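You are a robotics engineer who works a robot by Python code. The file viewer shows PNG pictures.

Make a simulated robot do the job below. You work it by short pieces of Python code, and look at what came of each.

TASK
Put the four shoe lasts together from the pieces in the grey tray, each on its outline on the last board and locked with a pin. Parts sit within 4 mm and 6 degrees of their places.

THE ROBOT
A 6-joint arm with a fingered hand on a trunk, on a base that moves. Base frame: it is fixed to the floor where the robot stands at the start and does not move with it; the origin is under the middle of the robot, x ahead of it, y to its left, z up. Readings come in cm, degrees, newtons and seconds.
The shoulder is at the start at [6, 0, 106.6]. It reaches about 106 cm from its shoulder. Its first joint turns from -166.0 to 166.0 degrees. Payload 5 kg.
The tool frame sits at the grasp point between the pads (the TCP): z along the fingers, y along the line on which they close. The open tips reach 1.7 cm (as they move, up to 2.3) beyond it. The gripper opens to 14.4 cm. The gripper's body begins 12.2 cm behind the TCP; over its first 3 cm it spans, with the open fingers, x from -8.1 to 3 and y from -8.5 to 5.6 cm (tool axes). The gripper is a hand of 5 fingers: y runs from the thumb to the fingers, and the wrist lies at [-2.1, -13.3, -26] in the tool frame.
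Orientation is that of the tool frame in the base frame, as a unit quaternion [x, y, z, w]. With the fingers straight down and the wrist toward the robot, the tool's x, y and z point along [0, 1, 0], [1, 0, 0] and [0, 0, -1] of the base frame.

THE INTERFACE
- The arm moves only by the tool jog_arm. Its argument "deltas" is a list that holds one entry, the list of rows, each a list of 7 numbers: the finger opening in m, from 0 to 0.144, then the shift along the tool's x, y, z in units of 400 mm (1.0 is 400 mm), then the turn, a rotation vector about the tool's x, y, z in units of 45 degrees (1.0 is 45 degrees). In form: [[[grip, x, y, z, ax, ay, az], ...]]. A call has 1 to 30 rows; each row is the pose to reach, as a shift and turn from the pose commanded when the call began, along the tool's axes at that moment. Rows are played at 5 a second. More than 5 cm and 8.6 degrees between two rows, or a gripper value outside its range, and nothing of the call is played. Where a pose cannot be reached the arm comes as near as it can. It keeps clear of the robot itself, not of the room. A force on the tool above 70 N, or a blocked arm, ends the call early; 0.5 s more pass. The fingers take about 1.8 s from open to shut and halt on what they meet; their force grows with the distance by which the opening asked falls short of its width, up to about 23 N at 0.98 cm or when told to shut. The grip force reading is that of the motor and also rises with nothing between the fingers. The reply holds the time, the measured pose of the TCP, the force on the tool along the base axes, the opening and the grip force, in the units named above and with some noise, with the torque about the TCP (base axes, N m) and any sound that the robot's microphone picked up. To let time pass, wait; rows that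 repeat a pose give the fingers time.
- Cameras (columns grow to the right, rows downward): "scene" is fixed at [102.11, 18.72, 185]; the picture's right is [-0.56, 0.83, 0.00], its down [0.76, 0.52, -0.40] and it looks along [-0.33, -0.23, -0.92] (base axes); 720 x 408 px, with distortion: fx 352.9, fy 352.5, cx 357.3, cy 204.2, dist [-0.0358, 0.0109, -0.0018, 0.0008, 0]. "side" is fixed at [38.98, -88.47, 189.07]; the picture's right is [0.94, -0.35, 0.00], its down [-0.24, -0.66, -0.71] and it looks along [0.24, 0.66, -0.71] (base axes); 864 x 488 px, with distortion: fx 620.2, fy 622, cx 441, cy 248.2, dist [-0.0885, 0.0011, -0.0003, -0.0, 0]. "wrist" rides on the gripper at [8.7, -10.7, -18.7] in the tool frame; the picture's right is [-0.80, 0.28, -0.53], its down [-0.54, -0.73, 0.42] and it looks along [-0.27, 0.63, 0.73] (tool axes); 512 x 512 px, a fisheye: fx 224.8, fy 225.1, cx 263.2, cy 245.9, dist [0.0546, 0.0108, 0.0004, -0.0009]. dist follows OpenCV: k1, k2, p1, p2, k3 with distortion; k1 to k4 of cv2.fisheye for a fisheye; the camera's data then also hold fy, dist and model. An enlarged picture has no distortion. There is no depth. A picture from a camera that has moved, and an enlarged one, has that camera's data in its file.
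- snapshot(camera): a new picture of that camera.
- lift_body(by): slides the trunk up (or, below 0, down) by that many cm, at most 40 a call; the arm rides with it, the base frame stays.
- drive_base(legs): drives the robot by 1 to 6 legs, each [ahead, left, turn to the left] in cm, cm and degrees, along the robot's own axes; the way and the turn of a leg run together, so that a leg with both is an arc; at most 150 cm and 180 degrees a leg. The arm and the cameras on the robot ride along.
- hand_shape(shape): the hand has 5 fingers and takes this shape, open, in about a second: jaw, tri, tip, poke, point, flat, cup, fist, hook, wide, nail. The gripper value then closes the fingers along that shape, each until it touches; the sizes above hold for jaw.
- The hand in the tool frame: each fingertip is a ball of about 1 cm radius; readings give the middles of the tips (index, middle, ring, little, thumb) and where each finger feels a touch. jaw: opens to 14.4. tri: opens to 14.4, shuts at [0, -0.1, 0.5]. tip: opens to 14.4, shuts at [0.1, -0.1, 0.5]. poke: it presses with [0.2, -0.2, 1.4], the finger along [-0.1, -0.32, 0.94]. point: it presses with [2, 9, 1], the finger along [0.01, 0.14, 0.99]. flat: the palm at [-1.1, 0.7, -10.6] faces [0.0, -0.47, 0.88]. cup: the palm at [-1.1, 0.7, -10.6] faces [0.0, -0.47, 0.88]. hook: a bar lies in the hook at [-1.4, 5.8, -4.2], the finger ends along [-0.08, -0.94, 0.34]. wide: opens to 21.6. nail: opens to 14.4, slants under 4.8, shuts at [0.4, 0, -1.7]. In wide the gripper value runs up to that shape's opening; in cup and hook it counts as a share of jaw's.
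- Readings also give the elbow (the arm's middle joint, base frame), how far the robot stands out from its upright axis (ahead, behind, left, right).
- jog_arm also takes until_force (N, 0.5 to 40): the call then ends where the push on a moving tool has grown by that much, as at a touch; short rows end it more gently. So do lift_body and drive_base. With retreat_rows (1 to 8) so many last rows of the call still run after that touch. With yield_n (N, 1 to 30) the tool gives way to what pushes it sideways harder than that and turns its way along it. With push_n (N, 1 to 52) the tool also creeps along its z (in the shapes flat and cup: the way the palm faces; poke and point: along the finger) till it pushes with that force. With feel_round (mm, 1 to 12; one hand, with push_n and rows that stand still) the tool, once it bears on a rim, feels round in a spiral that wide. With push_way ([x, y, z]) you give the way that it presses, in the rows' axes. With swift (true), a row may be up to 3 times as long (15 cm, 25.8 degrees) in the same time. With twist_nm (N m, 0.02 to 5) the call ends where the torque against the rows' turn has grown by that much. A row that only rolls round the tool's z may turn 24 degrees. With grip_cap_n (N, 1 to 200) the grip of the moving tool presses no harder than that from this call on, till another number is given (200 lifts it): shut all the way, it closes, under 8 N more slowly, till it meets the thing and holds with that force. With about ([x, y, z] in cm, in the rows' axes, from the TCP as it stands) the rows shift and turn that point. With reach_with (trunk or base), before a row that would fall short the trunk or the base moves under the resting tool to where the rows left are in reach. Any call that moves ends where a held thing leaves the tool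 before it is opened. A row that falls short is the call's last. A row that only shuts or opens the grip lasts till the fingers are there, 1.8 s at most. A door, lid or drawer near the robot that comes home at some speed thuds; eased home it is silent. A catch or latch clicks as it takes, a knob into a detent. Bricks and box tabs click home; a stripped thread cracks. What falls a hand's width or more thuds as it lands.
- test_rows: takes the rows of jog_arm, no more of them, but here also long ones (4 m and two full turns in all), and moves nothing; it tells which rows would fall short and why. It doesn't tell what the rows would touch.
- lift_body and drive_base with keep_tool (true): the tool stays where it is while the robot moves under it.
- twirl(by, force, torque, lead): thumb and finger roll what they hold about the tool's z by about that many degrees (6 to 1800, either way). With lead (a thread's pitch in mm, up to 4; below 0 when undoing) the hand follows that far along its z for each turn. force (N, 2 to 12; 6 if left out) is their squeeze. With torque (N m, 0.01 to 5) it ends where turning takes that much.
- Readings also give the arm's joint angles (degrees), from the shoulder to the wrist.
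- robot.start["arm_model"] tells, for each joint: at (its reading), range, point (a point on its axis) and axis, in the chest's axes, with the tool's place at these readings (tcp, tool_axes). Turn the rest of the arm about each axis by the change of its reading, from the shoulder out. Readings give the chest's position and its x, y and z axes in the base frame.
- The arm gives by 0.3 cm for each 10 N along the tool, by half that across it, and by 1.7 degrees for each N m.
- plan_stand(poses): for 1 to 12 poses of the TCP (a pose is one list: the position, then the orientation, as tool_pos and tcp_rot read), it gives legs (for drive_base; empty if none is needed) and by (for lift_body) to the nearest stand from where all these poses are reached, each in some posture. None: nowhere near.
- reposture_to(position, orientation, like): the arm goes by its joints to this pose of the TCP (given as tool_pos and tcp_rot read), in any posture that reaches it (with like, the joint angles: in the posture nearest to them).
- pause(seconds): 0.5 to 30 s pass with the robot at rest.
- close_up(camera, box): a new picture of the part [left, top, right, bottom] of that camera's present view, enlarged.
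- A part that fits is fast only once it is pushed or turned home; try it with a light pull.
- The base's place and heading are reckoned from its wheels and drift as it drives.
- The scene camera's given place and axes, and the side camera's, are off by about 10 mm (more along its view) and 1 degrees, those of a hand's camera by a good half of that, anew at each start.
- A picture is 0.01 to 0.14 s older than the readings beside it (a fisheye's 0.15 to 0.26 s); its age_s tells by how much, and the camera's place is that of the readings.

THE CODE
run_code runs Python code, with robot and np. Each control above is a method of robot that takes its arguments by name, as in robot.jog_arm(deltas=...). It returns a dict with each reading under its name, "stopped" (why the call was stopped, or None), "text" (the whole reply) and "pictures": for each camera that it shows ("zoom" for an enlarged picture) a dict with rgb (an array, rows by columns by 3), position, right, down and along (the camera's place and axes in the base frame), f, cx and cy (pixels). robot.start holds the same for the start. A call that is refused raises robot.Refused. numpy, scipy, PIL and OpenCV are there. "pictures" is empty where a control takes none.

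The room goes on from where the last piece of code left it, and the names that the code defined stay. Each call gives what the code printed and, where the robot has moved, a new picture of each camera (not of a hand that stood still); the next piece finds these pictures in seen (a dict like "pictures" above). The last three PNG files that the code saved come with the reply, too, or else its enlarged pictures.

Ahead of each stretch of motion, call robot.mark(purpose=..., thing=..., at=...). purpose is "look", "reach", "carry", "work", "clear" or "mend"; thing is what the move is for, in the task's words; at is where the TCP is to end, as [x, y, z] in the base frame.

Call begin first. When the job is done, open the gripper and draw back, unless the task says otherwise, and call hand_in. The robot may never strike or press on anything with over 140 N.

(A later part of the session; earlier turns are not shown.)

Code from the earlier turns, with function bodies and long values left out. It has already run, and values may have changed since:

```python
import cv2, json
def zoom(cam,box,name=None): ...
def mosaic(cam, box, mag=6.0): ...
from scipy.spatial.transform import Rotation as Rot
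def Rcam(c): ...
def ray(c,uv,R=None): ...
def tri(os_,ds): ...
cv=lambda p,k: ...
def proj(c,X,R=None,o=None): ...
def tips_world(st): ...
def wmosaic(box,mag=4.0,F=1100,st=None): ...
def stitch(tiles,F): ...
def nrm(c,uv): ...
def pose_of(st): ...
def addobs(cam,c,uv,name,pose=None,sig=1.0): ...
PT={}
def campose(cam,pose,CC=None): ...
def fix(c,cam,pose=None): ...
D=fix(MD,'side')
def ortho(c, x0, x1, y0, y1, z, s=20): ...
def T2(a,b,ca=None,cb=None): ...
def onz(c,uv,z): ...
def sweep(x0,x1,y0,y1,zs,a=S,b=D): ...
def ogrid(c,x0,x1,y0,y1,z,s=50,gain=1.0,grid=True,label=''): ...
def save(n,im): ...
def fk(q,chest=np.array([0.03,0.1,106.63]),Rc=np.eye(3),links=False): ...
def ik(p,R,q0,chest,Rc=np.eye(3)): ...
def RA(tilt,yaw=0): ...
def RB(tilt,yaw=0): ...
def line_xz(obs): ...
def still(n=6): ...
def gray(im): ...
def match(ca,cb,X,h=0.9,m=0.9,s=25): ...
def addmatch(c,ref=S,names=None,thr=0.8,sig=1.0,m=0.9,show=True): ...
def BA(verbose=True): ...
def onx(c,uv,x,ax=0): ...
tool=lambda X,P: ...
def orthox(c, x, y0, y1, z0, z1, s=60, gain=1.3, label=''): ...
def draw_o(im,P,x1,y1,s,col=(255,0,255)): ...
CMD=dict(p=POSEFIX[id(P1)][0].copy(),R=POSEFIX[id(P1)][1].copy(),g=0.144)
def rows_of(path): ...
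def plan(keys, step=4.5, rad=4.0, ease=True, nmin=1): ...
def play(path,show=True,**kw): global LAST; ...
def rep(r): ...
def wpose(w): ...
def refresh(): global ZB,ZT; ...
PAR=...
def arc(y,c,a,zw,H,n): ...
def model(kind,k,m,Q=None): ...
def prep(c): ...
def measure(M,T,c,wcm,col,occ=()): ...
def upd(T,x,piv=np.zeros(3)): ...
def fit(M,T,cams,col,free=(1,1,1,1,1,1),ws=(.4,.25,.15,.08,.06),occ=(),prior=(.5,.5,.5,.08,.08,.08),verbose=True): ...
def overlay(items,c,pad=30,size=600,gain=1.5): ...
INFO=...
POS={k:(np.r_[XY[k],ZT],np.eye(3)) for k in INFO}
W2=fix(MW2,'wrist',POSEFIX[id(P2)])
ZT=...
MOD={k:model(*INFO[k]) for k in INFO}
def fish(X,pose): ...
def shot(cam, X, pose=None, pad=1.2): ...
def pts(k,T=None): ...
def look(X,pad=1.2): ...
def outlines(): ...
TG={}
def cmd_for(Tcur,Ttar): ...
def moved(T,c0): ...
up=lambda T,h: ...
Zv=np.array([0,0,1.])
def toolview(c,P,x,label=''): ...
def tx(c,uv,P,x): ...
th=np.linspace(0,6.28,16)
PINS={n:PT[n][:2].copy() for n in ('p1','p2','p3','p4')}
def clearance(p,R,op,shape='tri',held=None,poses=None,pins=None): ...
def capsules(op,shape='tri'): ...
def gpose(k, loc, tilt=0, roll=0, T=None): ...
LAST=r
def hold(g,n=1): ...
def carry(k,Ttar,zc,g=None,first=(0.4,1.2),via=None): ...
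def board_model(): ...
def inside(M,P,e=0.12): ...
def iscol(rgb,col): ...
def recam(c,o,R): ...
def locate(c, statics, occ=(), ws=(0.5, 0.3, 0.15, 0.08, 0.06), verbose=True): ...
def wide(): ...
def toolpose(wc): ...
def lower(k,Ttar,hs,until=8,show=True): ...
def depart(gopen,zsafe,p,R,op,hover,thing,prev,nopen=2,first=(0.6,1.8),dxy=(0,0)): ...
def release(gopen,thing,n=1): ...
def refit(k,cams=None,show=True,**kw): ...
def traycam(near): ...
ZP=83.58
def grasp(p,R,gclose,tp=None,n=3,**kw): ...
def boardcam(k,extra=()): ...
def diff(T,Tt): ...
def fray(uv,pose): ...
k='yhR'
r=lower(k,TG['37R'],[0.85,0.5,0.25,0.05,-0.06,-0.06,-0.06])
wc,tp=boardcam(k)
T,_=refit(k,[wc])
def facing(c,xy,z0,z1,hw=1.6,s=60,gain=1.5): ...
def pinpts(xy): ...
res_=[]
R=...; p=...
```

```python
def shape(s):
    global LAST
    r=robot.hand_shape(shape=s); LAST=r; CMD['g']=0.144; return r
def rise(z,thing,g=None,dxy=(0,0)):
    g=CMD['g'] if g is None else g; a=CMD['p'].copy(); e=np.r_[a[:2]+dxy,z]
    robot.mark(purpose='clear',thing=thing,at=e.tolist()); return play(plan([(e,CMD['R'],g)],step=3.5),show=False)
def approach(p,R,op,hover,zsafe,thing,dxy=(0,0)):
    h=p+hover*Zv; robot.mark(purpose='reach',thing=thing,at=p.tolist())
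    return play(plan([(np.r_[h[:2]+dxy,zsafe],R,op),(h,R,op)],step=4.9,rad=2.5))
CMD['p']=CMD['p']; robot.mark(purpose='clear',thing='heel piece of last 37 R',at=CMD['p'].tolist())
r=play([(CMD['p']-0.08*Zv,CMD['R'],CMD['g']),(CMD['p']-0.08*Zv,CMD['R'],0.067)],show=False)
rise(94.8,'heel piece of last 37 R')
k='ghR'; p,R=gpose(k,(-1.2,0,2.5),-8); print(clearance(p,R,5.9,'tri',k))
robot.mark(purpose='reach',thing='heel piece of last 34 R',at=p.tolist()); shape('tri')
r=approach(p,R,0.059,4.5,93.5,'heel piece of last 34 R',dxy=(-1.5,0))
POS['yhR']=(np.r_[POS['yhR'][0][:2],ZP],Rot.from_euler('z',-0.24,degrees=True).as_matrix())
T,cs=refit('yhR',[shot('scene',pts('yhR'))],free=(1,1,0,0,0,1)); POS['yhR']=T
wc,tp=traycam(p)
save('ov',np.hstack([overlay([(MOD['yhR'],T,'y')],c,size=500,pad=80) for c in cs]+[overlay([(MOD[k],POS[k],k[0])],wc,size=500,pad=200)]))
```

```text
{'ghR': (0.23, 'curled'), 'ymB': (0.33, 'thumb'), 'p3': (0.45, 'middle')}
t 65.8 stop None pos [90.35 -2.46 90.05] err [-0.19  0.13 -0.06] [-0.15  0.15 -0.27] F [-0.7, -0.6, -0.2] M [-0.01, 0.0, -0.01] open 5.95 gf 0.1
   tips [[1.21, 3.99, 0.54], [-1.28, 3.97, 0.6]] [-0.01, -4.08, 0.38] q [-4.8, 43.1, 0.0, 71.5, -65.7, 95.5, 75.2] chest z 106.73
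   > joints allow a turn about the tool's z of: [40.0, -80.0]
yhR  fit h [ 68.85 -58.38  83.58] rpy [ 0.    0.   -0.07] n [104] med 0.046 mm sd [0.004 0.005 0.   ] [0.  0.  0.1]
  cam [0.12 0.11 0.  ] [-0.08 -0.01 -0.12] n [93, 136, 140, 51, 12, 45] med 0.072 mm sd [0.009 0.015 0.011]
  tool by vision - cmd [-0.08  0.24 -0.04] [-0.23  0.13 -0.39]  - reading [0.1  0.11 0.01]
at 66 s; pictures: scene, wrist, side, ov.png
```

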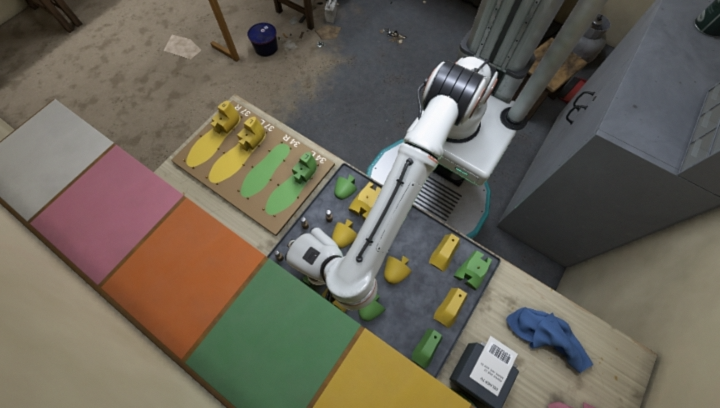

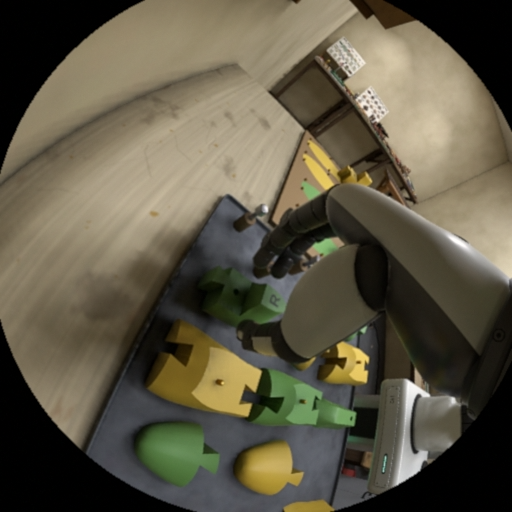

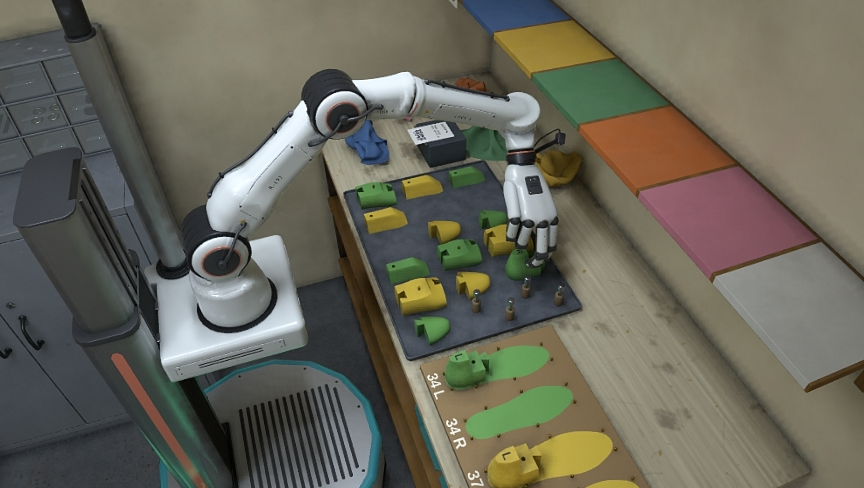

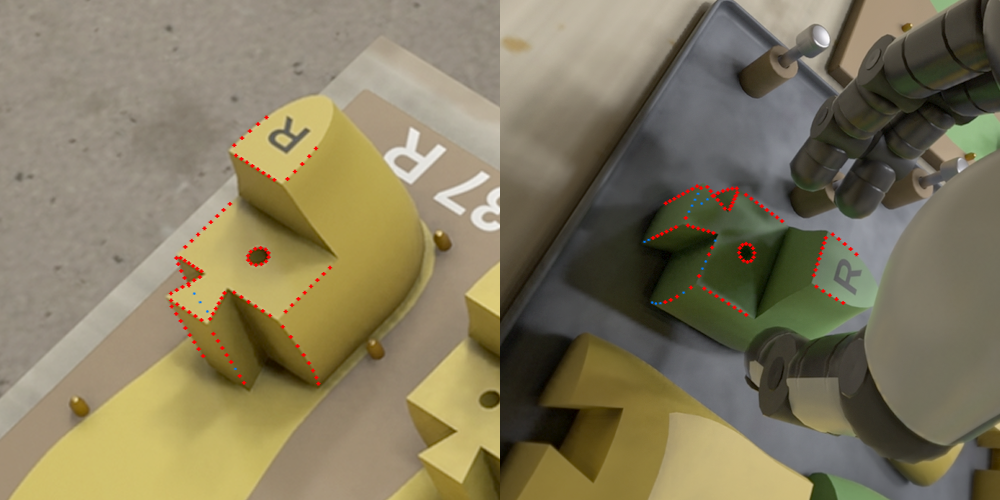

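```python
CMD['p']=tp[0].copy()
r=play(plan([(p,R,0.059)],step=1.6),until_force=4)
wc,tp=traycam(p); T,_=refit(k,[wc])
c=shot('side',np.vstack([pts(k),[87.4,-9.4,86]]),pad=2)
save('ov',np.hstack([overlay([(MOD[k],POS[k],k[0])],c,size=600,pad=140),overlay([(MOD[k],POS[k],k[0])],wc,size=600,pad=200)]))
```

```text
t 68.1 stop None pos [90.34 -2.77 85.61] err [-0.2  -0.18  0.  ] [-0.15  0.15 -0.27] F [-0.2, 0.2, -0.4] M [0.02, -0.02, -0.03] open 5.95 gf 0.0
   tips [[1.21, 3.99, 0.54], [-1.28, 3.97, 0.6]] [-0.01, -4.08, 0.38] q [-4.6, 46.3, 0.0, 72.8, -64.4, 90.8, 79.8] chest z 106.74
   > joints allow a turn about the tool's z of: [40.0, -70.0]
  cam [ 0.15 -0.   -0.09] [-0.06  0.06 -0.17] n [76, 132, 138, 37, 23, 45] med 0.083 mm sd [0.008 0.012 0.011]
  tool by vision - cmd [-0.1  -0.17 -0.06] [-0.22  0.21 -0.44]  - reading [ 0.1   0.01 -0.06]
ghR  fit h [91.57 -2.6  82.65] rpy [ 0.06  0.03 -0.22] n [76] med 0.033 mm sd [0.033 0.038 0.059] [0.38 0.26 0.21]
at 68 s; pictures: scene, wrist, side, ov.png
```

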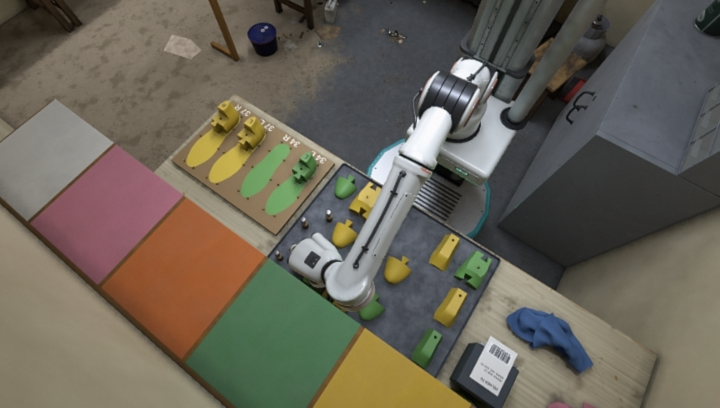

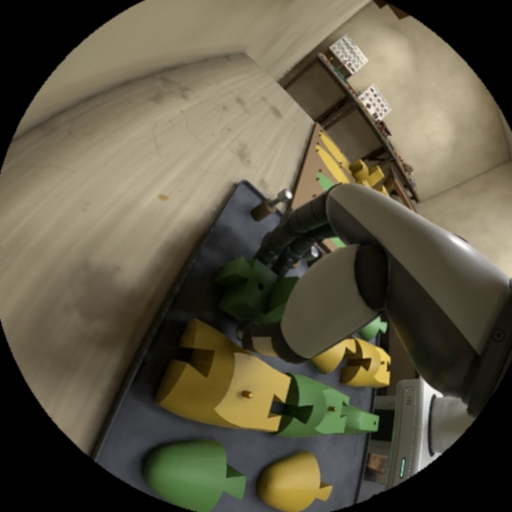

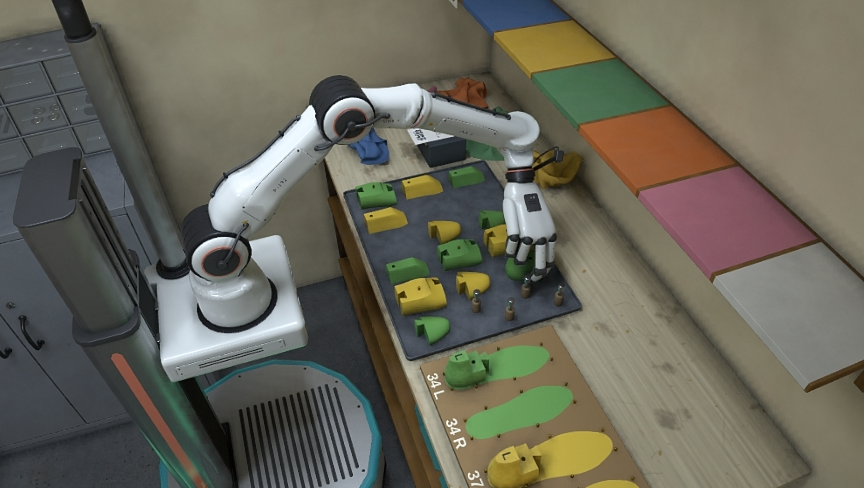

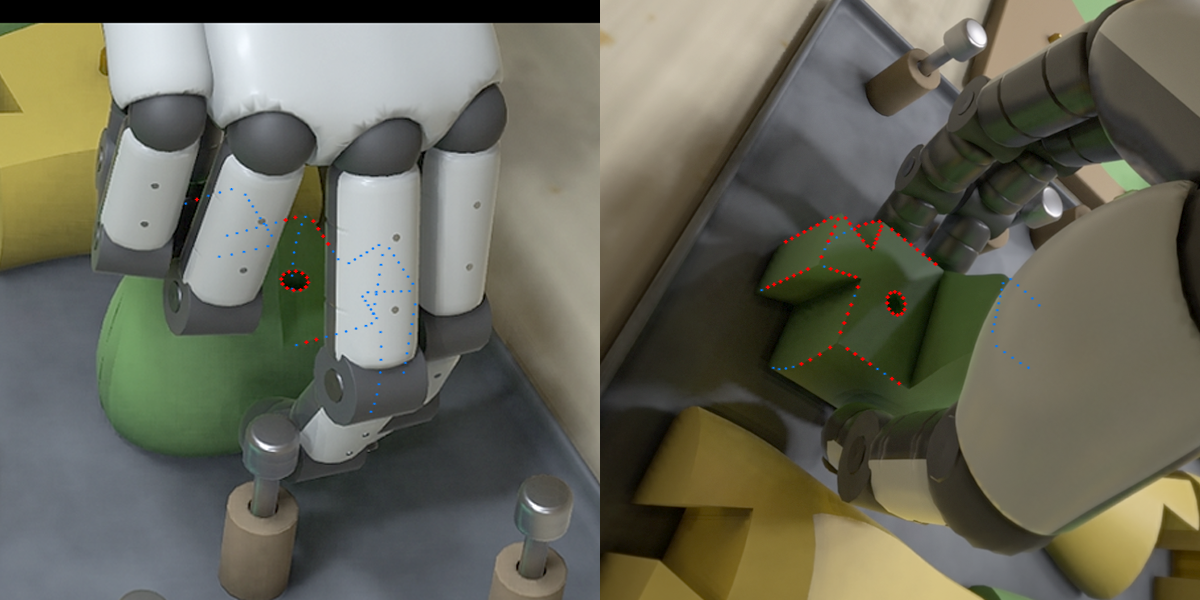

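```python
r=play(hold(0.036,3))
wc,tp=traycam(p); T,_=refit(k,[wc]); POS[k]=T
if r['grasp_force']>11 and not r['stopped']:
    robot.mark(purpose='carry',thing='heel piece of last 34 R',at=cmd_for(POS[k],TG['34R'])[0].tolist())
    r=carry(k,up(TG['34R'],1.3),92.0,first=(0.4,1.2,2.6))
    if not r['stopped']:
        wc,tp=boardcam(k); T,_=refit(k,[wc],ws=(.6,.4,.25,.15,.08,.06)); POS[k]=T; print(diff(T,TG['34R']))
save('ov',overlay([(MOD[k],T,k[0])],wc,size=500,pad=120))
```

```text
t 69.6 stop None pos [90.35 -2.77 85.62] err [-0.19 -0.18  0.01] [-0.15  0.15 -0.27] F [-0.5, 0.0, 0.3] M [-0.01, -0.01, -0.04] open 4.81 gf 23.7
   tips [[1.29, 3.51, 0.6], [-1.21, 3.29, 0.52]] [0.04, -3.38, 0.42] q [-4.6, 46.2, 0.0, 72.9, -64.5, 90.7, 79.9] chest z 106.73
   > mean force: [-0.06, 0.07, 0.07]
   > touch: [[1.27, 2.78, 0.68], [-1.14, 2.59, 0.64], -, -, [0.1, -2.63, 0.59]]
   > joints allow a turn about the tool's z of: [40.0, -70.0]
  cam [ 0.16  0.   -0.18] [-0.05  0.12 -0.17] n [80, 132, 137, 36, 23, 44] med 0.115 mm sd [0.008 0.014 0.013]
  tool by vision - cmd [-0.09 -0.16 -0.13] [-0.2   0.26 -0.44]  - reading [ 0.1   0.02 -0.15]
ghR  fit h [91.53 -2.68 82.58] rpy [0.23 0.17 0.43] n [79] med 0.03 mm sd [0.031 0.036 0.055] [0.35 0.25 0.19]
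t 74.3 stop None pos [ 67.03 -36.34  87.88] err [-0.23 -0.05 -0.02] [0.28 0.54 0.05] F [0.2, -0.1, -1.3] M [0.0, 0.0, -0.01] open 4.71 gf 23.2
   tips [[1.29, 3.51, 0.6], [-1.21, 3.29, 0.52]] [0.1, -3.48, 0.43] q [33.6, 23.2, 0.0, 107.2, -65.8, 54.3, 75.8] chest z 106.63
   > touch: [[1.28, 2.76, 0.7], [-1.23, 2.64, 0.55], -, -, [0.15, -2.6, 0.58]]
   > joints allow a turn about the tool's z of: [170.0, -40.0]
expected [ 68.26 -36.4   84.88]
  cam [ 0.18 -0.02 -0.04] [ 0.01 -0.13 -0.18] n [321, 107, 80, 102] med 0.052 mm sd [0.01  0.006 0.007]
  tool by vision - cmd [-0.05 -0.04 -0.09] [ 0.29  0.41 -0.14]  - reading [ 0.18  0.02 -0.07]
ghR  fit h [ 68.39 -36.23  84.91] rpy [ 0.76 -0.42 -0.85] n [79] med 0.029 mm sd [0.024 0.029 0.045] [0.3  0.26 0.2 ]
(array([0.13, 0.17, 1.33]), array([ 0.76, -0.43, -0.6 ]))
at 74 s; pictures: scene, wrist, side, ov.png
```

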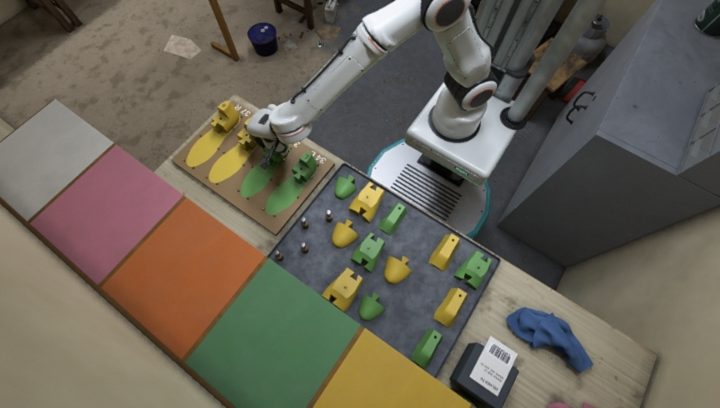

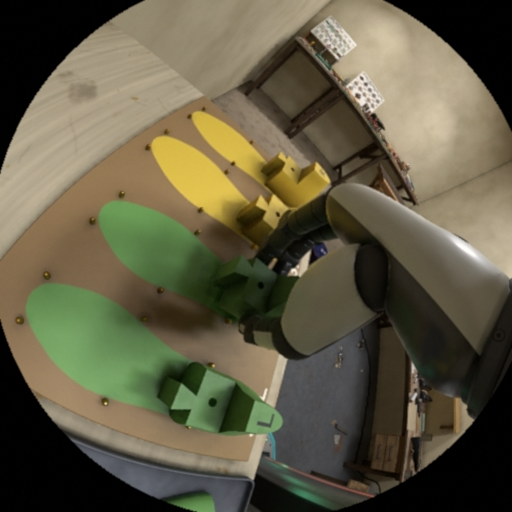

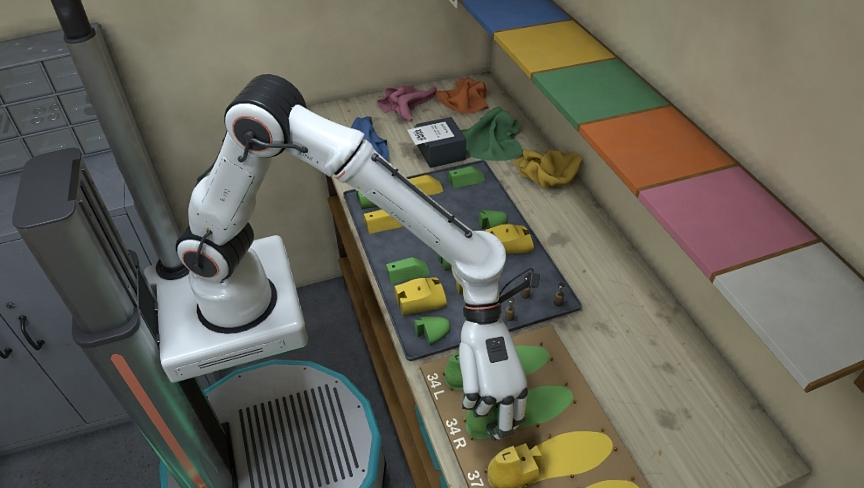

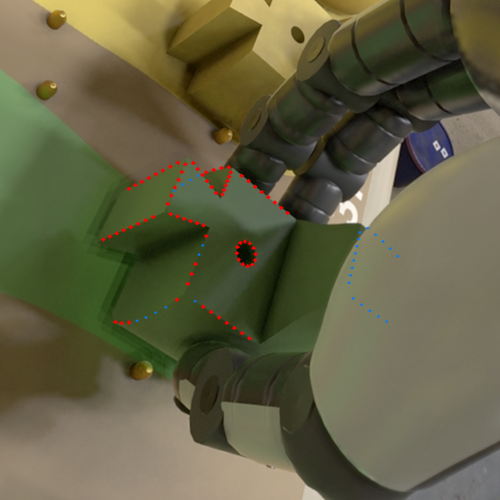

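```python
print(clearance(*cmd_for(POS[k],TG['34R']),5.9,'tri',k,poses={**POS,k:TG['34R']}))
r=lower(k,TG['34R'],[0.9,0.55,0.25,0.03,-0.1,-0.1,-0.1])
wc,tp=boardcam(k); T,_=refit(k,[wc]); POS[k]=T; d=diff(T,TG['34R']); print(d)
if np.abs(d[0]).max()<0.2:
    release(0.059,'heel piece of last 34 R')
    POS[k]=(np.r_[T[0][:2],83.57],Rot.from_euler('z',d[1][2]-0.25,degrees=True).as_matrix())
    k='gmB'; p,R=gpose(k,(5.0,-0.15,1.9),0,4); print(clearance(p,R,7.1,'tri',k))
    r=depart(0.059,94.0,p,R,0.071,3.0,'middle piece of last 34 L','heel piece of last 34 R',nopen=0)
    T,cs=refit('ghR',free=(1,1,1,0,0,1)); POS['ghR']=T
    wc,tp=traycam(p)
    save('ov',np.hstack([overlay([(MOD['ghR'],T,'g')],c,size=400,pad=80) for c in cs]+[overlay([(MOD[k],POS[k],k[0])],wc,size=400,pad=120)]))
```

```text
{'ghR': (0.32, 'curled')}
t 76.0 stop None pos [ 66.93 -36.47  86.55] err [-0.22 -0.04  0.07] [ 0.38  0.12 -0.16] F [-0.1, 0.3, -0.3] M [0.01, -0.01, -0.01] open 4.71 gf 22.5
   tips [[1.29, 3.51, 0.6], [-1.21, 3.29, 0.52]] [0.1, -3.48, 0.43] q [33.4, 24.3, 0.0, 108.0, -67.8, 52.9, 78.6] chest z 106.64
   > mean force: [-0.12, -0.27, -0.31]
   > touch: [[1.26, 2.84, 0.67], [-1.23, 2.62, 0.64], -, -, [0.04, -2.61, 0.62]]
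   > joints allow a turn about the tool's z of: [170.0, -40.0]
  cam [0.24 0.06 0.  ] [ 0.03  0.04 -0.07] n [297, 106, 74, 102] med 0.051 mm sd [0.01  0.006 0.007]
  tool by vision - cmd [-0.    0.04  0.07] [ 0.4   0.16 -0.23]  - reading [0.22 0.08 0.01]
ghR  fit h [ 68.3  -36.34  83.63] rpy [ 0.1  -0.02 -0.34] n [77] med 0.044 mm sd [0.028 0.034 0.051] [0.36 0.28 0.22]
(array([0.03, 0.06, 0.05]), array([ 0.1 , -0.02, -0.09]))
{}
t 82.4 stop None pos [64.71 34.22 88.11] err [-0.1   0.18  0.1 ] [-0.01 -0.02 -0.32] F [1.0, 0.4, -1.1] M [0.01, 0.01, -0.01] open 6.95 gf 0.0
   tips [[1.31, 4.42, 0.56], [-1.23, 4.6, 0.49]] [-0.05, -4.57, 0.37] q [-50.2, 31.4, 0.0, 95.4, -58.0, 105.6, 116.1] chest z 106.5
   > joints allow a turn about the tool's z of: [90.0, -110.0]
ghR  fit h [ 68.27 -36.35  83.55] rpy [0.   0.   0.17] n [101, 90] med 0.059 mm sd [0.003 0.003 0.005] [0.   0.   0.08]
  cam [ 0.23 -0.12  0.03] [-0.07 -0.05 -0.15] n [110, 49, 61, 90, 46] med 0.083 mm sd [0.019 0.011 0.011]
  tool by vision - cmd [0.12 0.07 0.14] [-0.08 -0.07 -0.48]  - reading [ 0.22 -0.11  0.04]
at 82 s; pictures: scene, wrist, side, ov.png
```

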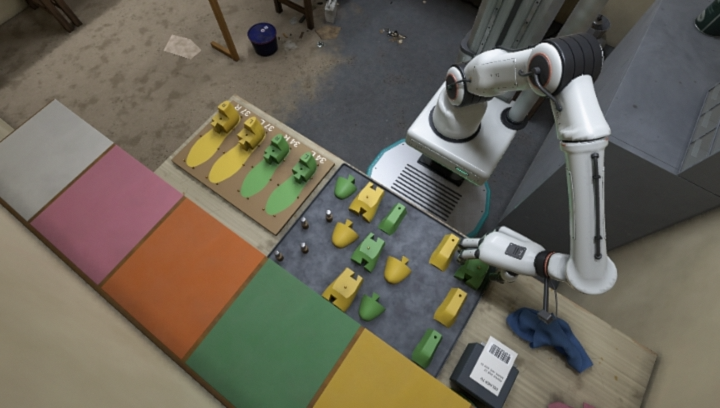

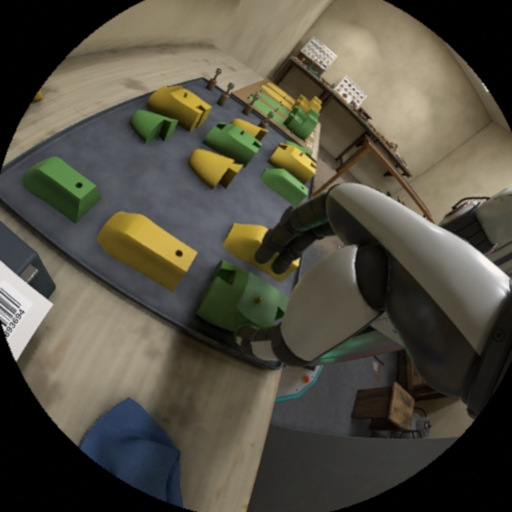

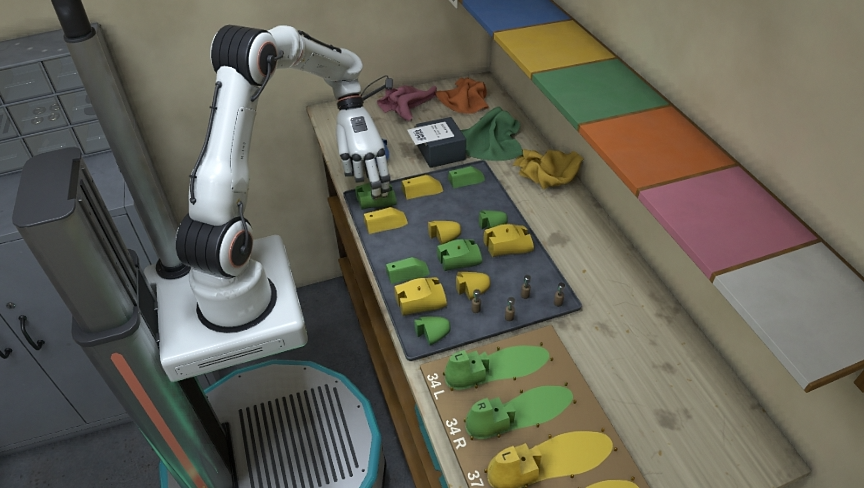

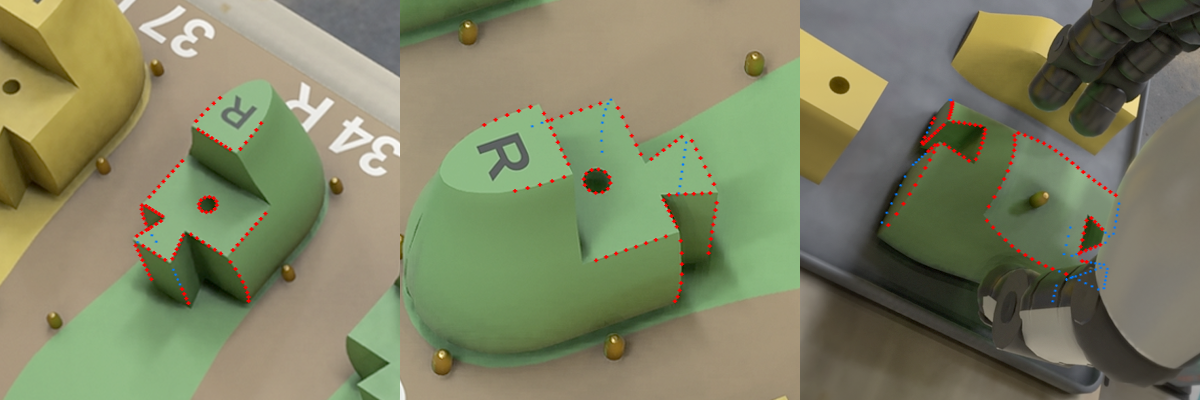

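```python
p,R=gpose(k,(5.0,-0.15,2.0),0,4)
r=grasp(p,R,0.048,tp)
wc,tp=traycam(p); Tw,_=refit(k,[wc]); Tf,cs=refit(k); Tall,_=refit(k,cs+[wc]); POS[k]=Tall
save('ov',np.hstack([overlay([(MOD[k],Tall,k[0])],c,size=500,pad=40) for c in cs+[wc]]))
```

```text
t 85.4 stop None pos [64.68 33.91 85.05] err [-0.13 -0.13 -0.06] [-0.01 -0.14 -0.44] F [-0.5, -0.7, -0.7] M [-0.02, -0.05, 0.05] open 6.04 gf 23.4
   tips [[1.2, 4.28, 0.57], [-1.19, 3.95, 0.5]] [-0.14, -4.08, 0.42] q [-50.2, 33.8, 0.0, 96.5, -56.1, 101.2, 119.7] chest z 106.5
   > mean force: [-0.19, 0.01, 0.17]
   > touch: [[1.27, 3.51, 0.69], [-1.2, 3.14, 0.64], -, -, [-0.04, -3.31, 0.5]]
   > joints allow a turn about the tool's z of: [80.0, -120.0]
  cam [ 0.2   0.08 -0.04] [-0.12  0.03 -0.06] n [55, 48, 51, 90, 39] med 0.078 mm sd [0.016 0.01  0.012]
  tool by vision - cmd [ 0.05 -0.08 -0.07] [-0.13 -0.11 -0.49]  - reading [ 0.18  0.05 -0.01]
gmB  fit m [60.21 34.   82.7 ] rpy [0.12 0.09 0.35] n [83] med 0.045 mm sd [0.018 0.049 0.062] [0.31 0.16 0.15]
gmB  fit m [60.19 33.9  82.68] rpy [0.   0.06 0.47] n [82, 79] med 0.07 mm sd [0.003 0.007 0.009] [0.18 0.11 0.09]
gmB  fit m [60.19 33.94 82.64] rpy [0.02 0.01 0.32] n [82, 79, 86] med 0.109 mm sd [0.003 0.005 0.006] [0.17 0.09 0.08]
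at 85 s; pictures: scene, wrist, side, ov.png
```

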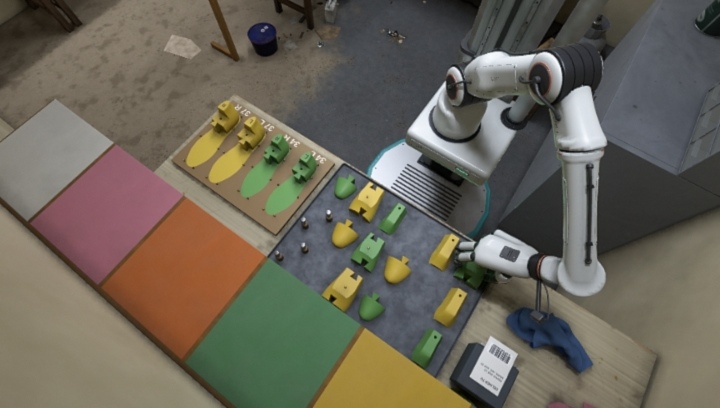

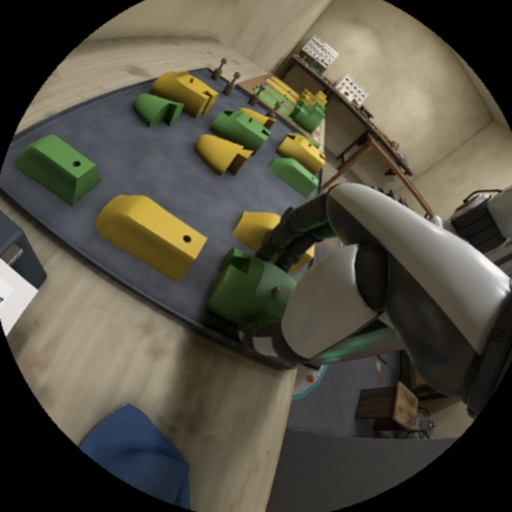

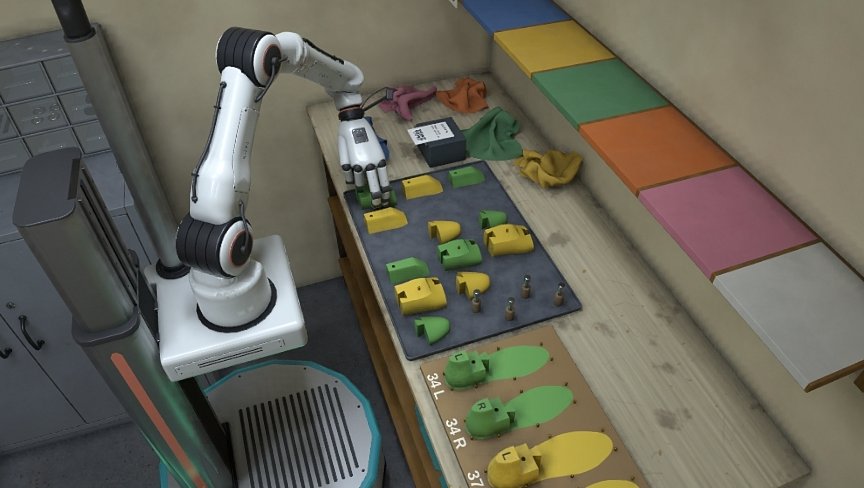

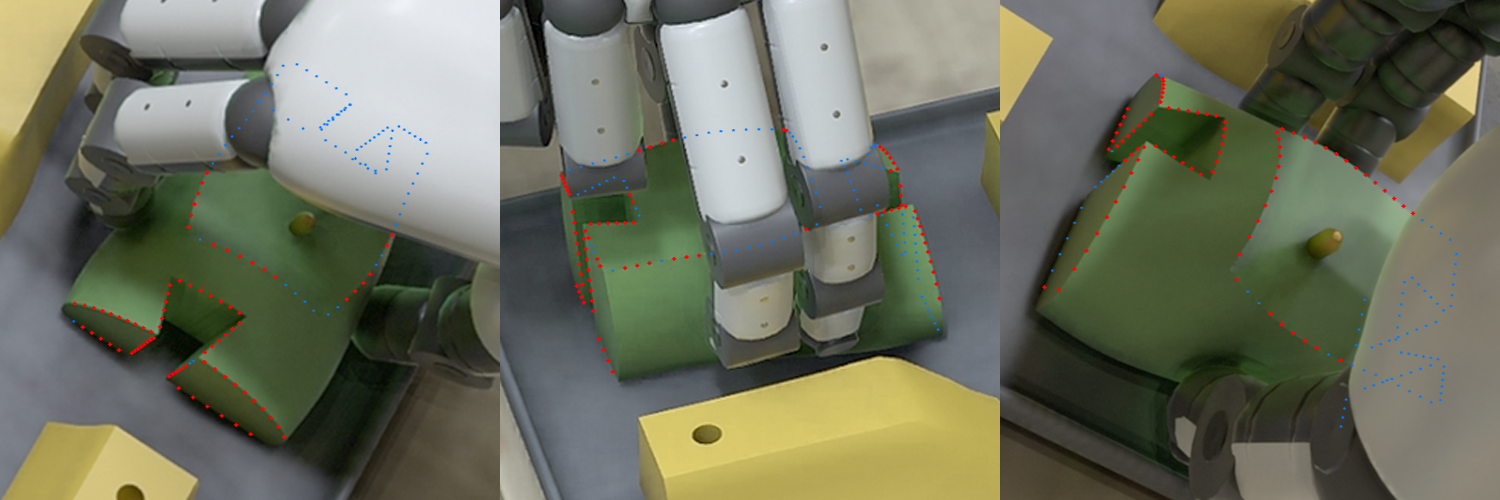

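```python
LASTS={'34L':('ghL','gmB','gtB','gcA'),'34R':('ghR','gmA','gtA','gcB'),'37L':('yhL','ymB','ytA','ycB'),'37R':('yhR','ymA','ytB','ycA')}
def target(k):
    n=[a for a in LASTS if k in LASTS[a]][0]; h,m_,t,c=LASTS[n]; kk=INFO[k][1]
    if k==m_: T=POS[h]; return (T[0]+T[1]@[PAR['xf']*kk+0.05,0,0],T[1]),PAR['hs']*kk
    if k==t: T=POS[m_]; return (T[0]+T[1]@[PAR['Lm']*kk+0.05,0,0],T[1]),(PAR['fH']*kk+PAR['sH']*1.6)
def measure_held(k,ws=(.5,.3,.15,.08,.06),use=(1,1,1),show=True):
    wc,tp=boardcam(k); cs=[shot('scene',pts(k)),shot('side',pts(k))]
    Tw,_=refit(k,[wc],ws=ws); POS[k]=Tw
    cams=[c for c,u in zip(cs+[wc],use) if u]
    T,_=refit(k,cams,ws=(.15,.1,.06)); POS[k]=T
    if show: save('ov',np.hstack([overlay([(MOD[k],T,k[0])],c,size=500,pad=50) for c in cs+[wc]]))
    return T,Tw,cs,wc,tp
POS['ghR']=(np.r_[POS['ghR'][0][:2],83.56],POS['ghR'][1])
Tt,he=target(k)
robot.mark(purpose='carry',thing='middle piece of last 34 L',at=cmd_for(POS[k],Tt)[0].tolist())
r=carry(k,up(Tt,he+0.7),90.3)
T,Tw,cs,wc,tp=measure_held(k); Tf,_=refit(k,cs,ws=(.1,.06))
print('all',diff(T,up(Tt,he)),'wrist',diff(Tw,up(Tt,he)),'fixed',diff(Tf,up(Tt,he)))
```

```text
t 90.0 stop None pos [ 74.41 -25.01  90.63] err [-0.11 -0.01 -0.13] [ 0.12  0.42 -0.22] F [0.6, 0.6, -1.6] M [0.01, 0.02, -0.01] open 5.98 gf 22.7
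   tips [[1.2, 4.28, 0.57], [-1.16, 3.88, 0.57]] [0.04, -4.1, 0.39] q [18.2, 18.4, 0.0, 111.4, -69.7, 59.6, 92.5] chest z 106.48
   > touch: [[1.27, 3.43, 0.73], [-1.14, 3.19, 0.61], -, -, [0.12, -3.31, 0.64]]
   > joints allow a turn about the tool's z of: [160.0, -50.0]
expected [ 69.91 -25.03  88.29]
  cam [ 0.01 -0.14  0.01] [ 0.01 -0.24 -0.22] n [329, 0, 24, 54, 101] med 0.051 mm sd [0.017 0.007 0.014]
  tool by vision - cmd [-0.07 -0.11 -0.16] [ 0.13  0.19 -0.44]  - reading [ 0.04 -0.1  -0.03]
gmB  fit m [ 69.88 -24.97  88.19] rpy [ 0.21  0.3  -0.98] n [92] med 0.025 mm sd [0.018 0.046 0.059] [0.28 0.13 0.13]
gmB  fit m [ 69.89 -24.98  88.18] rpy [ 0.34  0.39 -0.78] n [84, 47, 93] med 0.113 mm sd [0.004 0.007 0.009] [0.18 0.11 0.09]
gmB  fit m [ 69.9  -24.98  88.14] rpy [ 0.12  0.42 -0.77] n [80, 47] med 0.046 mm sd [0.004 0.007 0.01 ] [0.24 0.11 0.09]
all (array([-0.02,  0.05,  0.59]), array([ 0.34,  0.38, -0.29])) wrist (array([-0.03,  0.07,  0.59]), array([ 0.21,  0.3 , -0.49])) fixed (array([-0.01,  0.06,  0.55]), array([ 0.12,  0.42, -0.28]))
at 90 s; pictures: scene, wrist, side, ov.png
```

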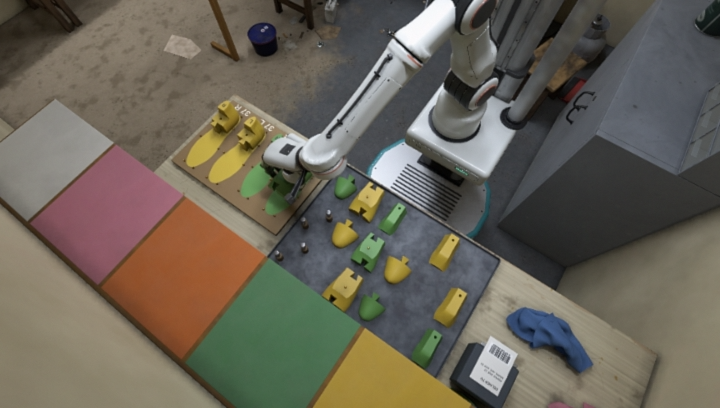

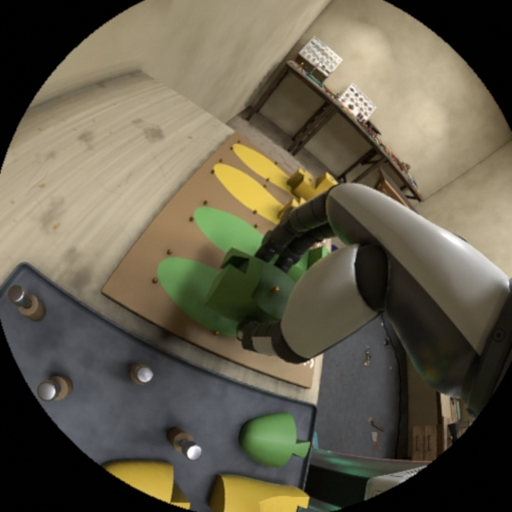

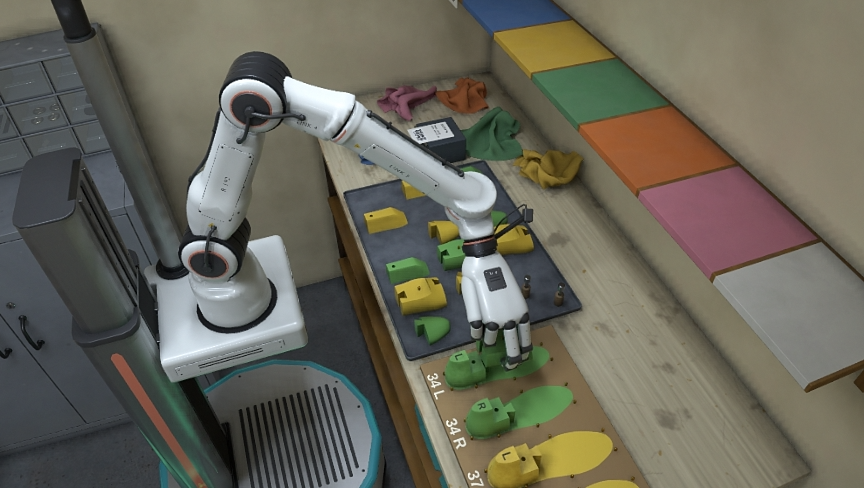

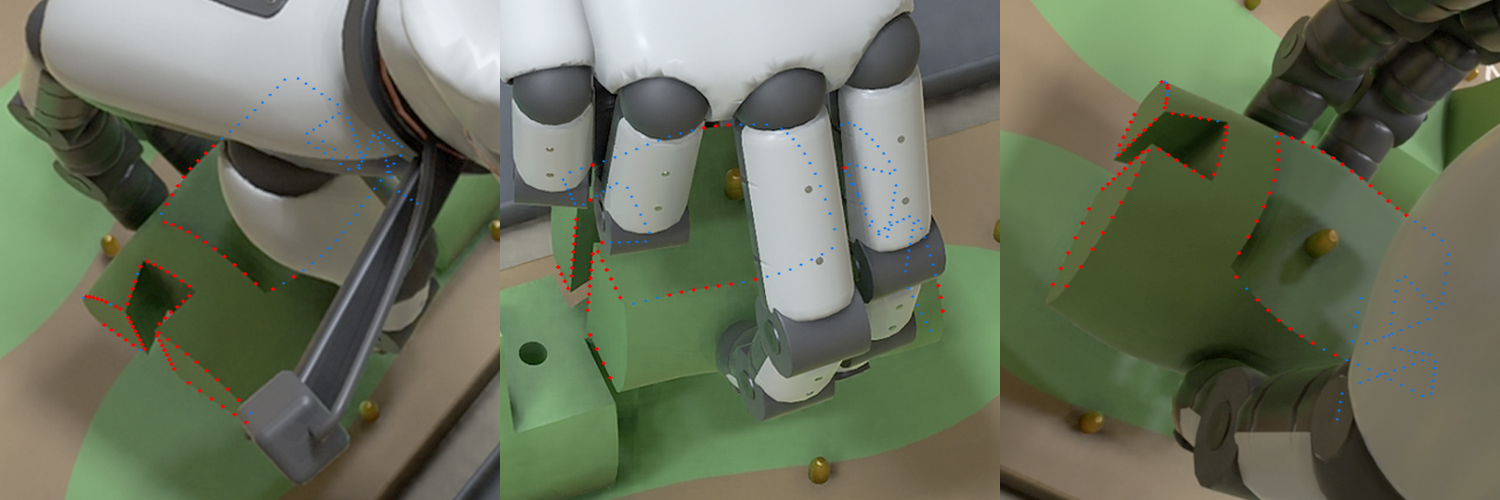

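```python
r=lower(k,Tt,[he+0.35,he+0.15,he+0.15],until=None)
T,Tw,cs,wc,tp=measure_held(k,ws=(.2,.1,.06)); Tf,_=refit(k,cs,ws=(.1,.06))
print('all',diff(T,up(Tt,he)),'wrist',diff(Tw,up(Tt,he)),'fixed',diff(Tf,up(Tt,he)))
```

```text
t 90.7 stop None pos [ 74.32 -25.07  90.17] err [-0.21 -0.06 -0.19] [ 0.34 -0.1  -0.13] F [-0.1, -0.9, -2.3] M [-0.02, 0.05, -0.02] open 5.98 gf 23.1
   tips [[1.2, 4.28, 0.57], [-1.16, 3.88, 0.57]] [0.04, -4.1, 0.39] q [18.3, 18.3, 0.0, 112.3, -70.3, 58.1, 94.1] chest z 106.48
   > touch: [[1.33, 3.56, 0.77], [-1.1, 3.23, 0.69], -, -, [0.14, -3.3, 0.59]]
   > joints allow a turn about the tool's z of: [160.0, -50.0]
  cam [ 0.15 -0.    0.06] [ 0.01  0.04 -0.09] n [324, 0, 30, 51, 101] med 0.052 mm sd [0.017 0.007 0.014]
  tool by vision - cmd [-0.08 -0.04 -0.12] [ 0.35 -0.05 -0.22]  - reading [0.12 0.02 0.06]
gmB  fit m [ 69.88 -24.97  87.77] rpy [ 0.04 -0.29 -0.27] n [92] med 0.025 mm sd [0.018 0.047 0.06 ] [0.29 0.14 0.13]
gmB  fit m [ 69.89 -25.    87.74] rpy [-0.   -0.27 -0.17] n [83, 44, 93] med 0.109 mm sd [0.004 0.007 0.009] [0.18 0.11 0.08]
gmB  fit m [ 69.9  -25.    87.73] rpy [-0.02 -0.22 -0.24] n [83, 45] med 0.05 mm sd [0.004 0.007 0.011] [0.25 0.12 0.09]
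all (array([-0.02,  0.03,  0.15]), array([-0.  , -0.27,  0.32])) wrist (array([-0.03,  0.07,  0.18]), array([ 0.04, -0.29,  0.22])) fixed (array([-0.01,  0.03,  0.14]), array([-0.02, -0.22,  0.25]))
at 91 s; pictures: scene, wrist, side, ov.png
```

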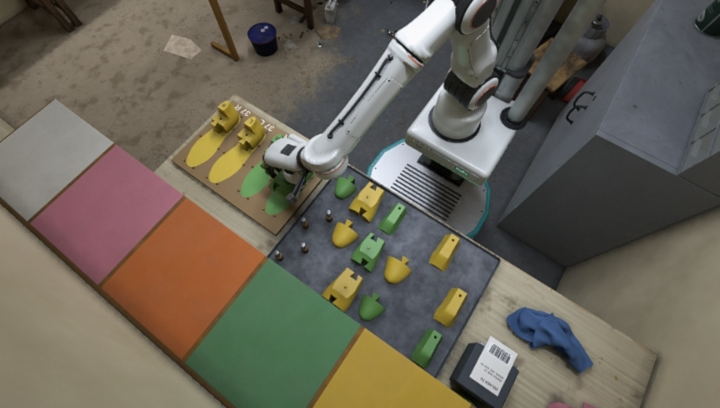

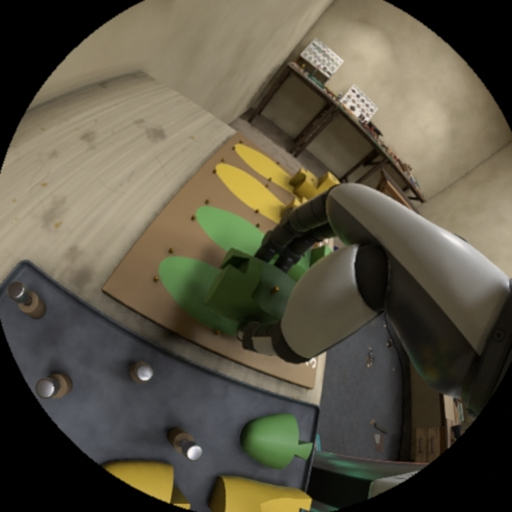

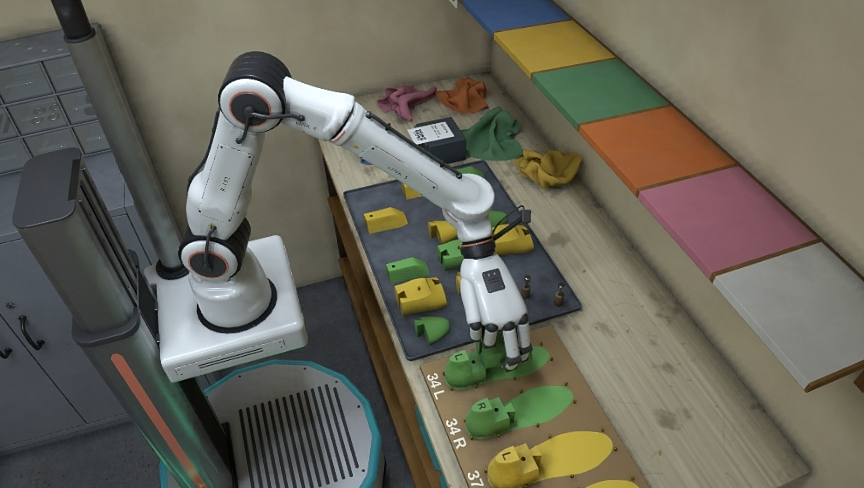

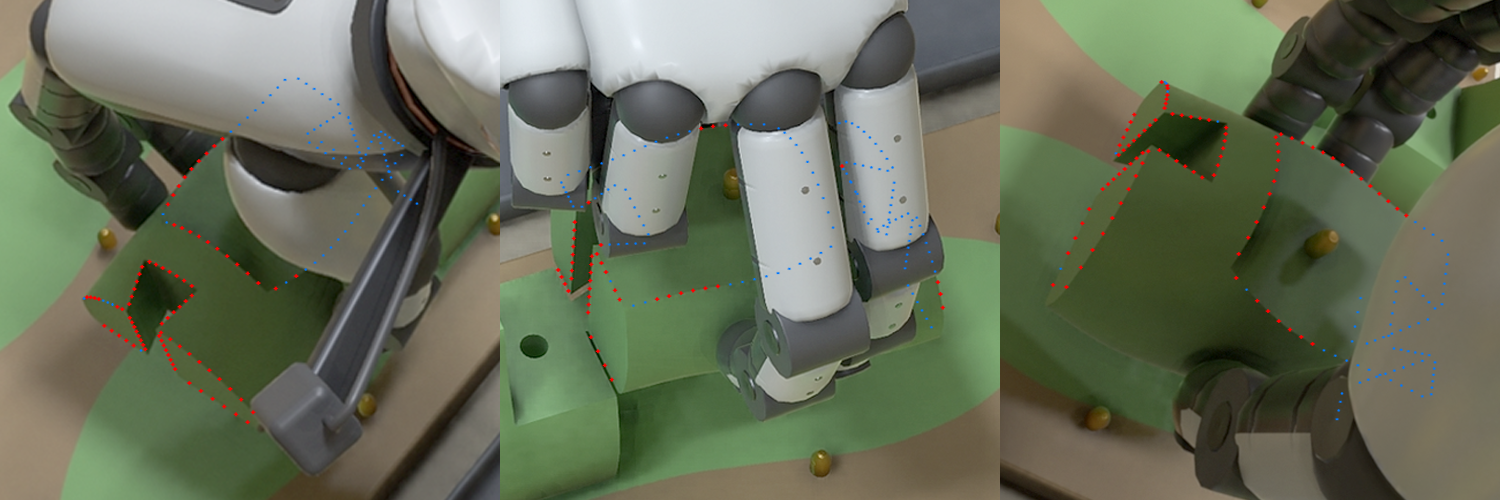

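```python
def slide(k,Tt,hs,until=4,rot=0.5,ref=None,bias=(0,0)):
    T=POS[k]; dR=Rot.from_rotvec(rot*Rot.from_matrix(Tt[1]@T[1].T).as_rotvec()).as_matrix()
    ref=np.zeros(3) if ref is None else np.array(ref,float); Rn=dR@T[1]
    Tn=(Tt[0]+Tt[1]@ref-Rn@ref+np.r_[bias,0],Rn)
    return lower(k,Tn,hs,until=until)
r=slide(k,Tt,[he+0.05,he-0.12,he-0.35,he-0.7,he-1.2,he-1.7,he-2.2,he-2.7,0.9,0.5,0.2,0.03,-0.08,-0.08,-0.08],ref=(0.8,0.5,0))
T,Tw,cs,wc,tp=measure_held(k); print('all',diff(T,Tt))
```

```text
t 94.1 stop stopped in row 14: the force on the tool changed by as much as was asked; the commanded pose now lies on the row's line, as far along as the tool got pos [ 74.33 -25.11  86.1 ] err [-0.21 -0.06 -0.19] [ 0.23 -0.23  0.02] F [1.0, 0.2, -1.0] M [-0.04, 0.01, 0.04] open 5.97 gf 23.2
   tips [[1.2, 4.28, 0.57], [-1.16, 3.88, 0.57]] [-0.07, -4.07, 0.35] q [18.3, 22.4, 0.0, 113.5, -73.3, 54.6, 101.2] chest z 106.48
   > touch: [[1.29, 3.5, 0.72], [-1.18, 3.14, 0.67], -, -, [0.07, -3.44, 0.61]]
   > joints allow a turn about the tool's z of: [160.0, -50.0]
   > stopped in row 14: the force on the tool changed by as much as was asked; the commanded pose now lies on the row's line, as far along as the tool got
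  cam [ 0.13  0.01 -0.04] [ 0.05  0.02 -0.06] n [314, 0, 22, 59, 98] med 0.051 mm sd [0.016 0.007 0.012]
  tool by vision - cmd [-0.09 -0.02 -0.24] [ 0.28 -0.21 -0.03]  - reading [ 0.12  0.03 -0.05]
gmB  fit m [ 69.82 -25.08  83.58] rpy [-0.11  0.06  0.55] n [94] med 0.071 mm sd [0.022 0.058 0.075] [0.39 0.19 0.17]
gmB  fit m [ 69.82 -25.1   83.59] rpy [-0.18  0.16  0.69] n [76, 23, 93] med 0.097 mm sd [0.005 0.008 0.011] [0.21 0.12 0.1 ]
all (array([-0.09, -0.07,  0.03]), array([-0.18,  0.16,  1.18]))
at 94 s; pictures: scene, wrist, side, ov.png
```

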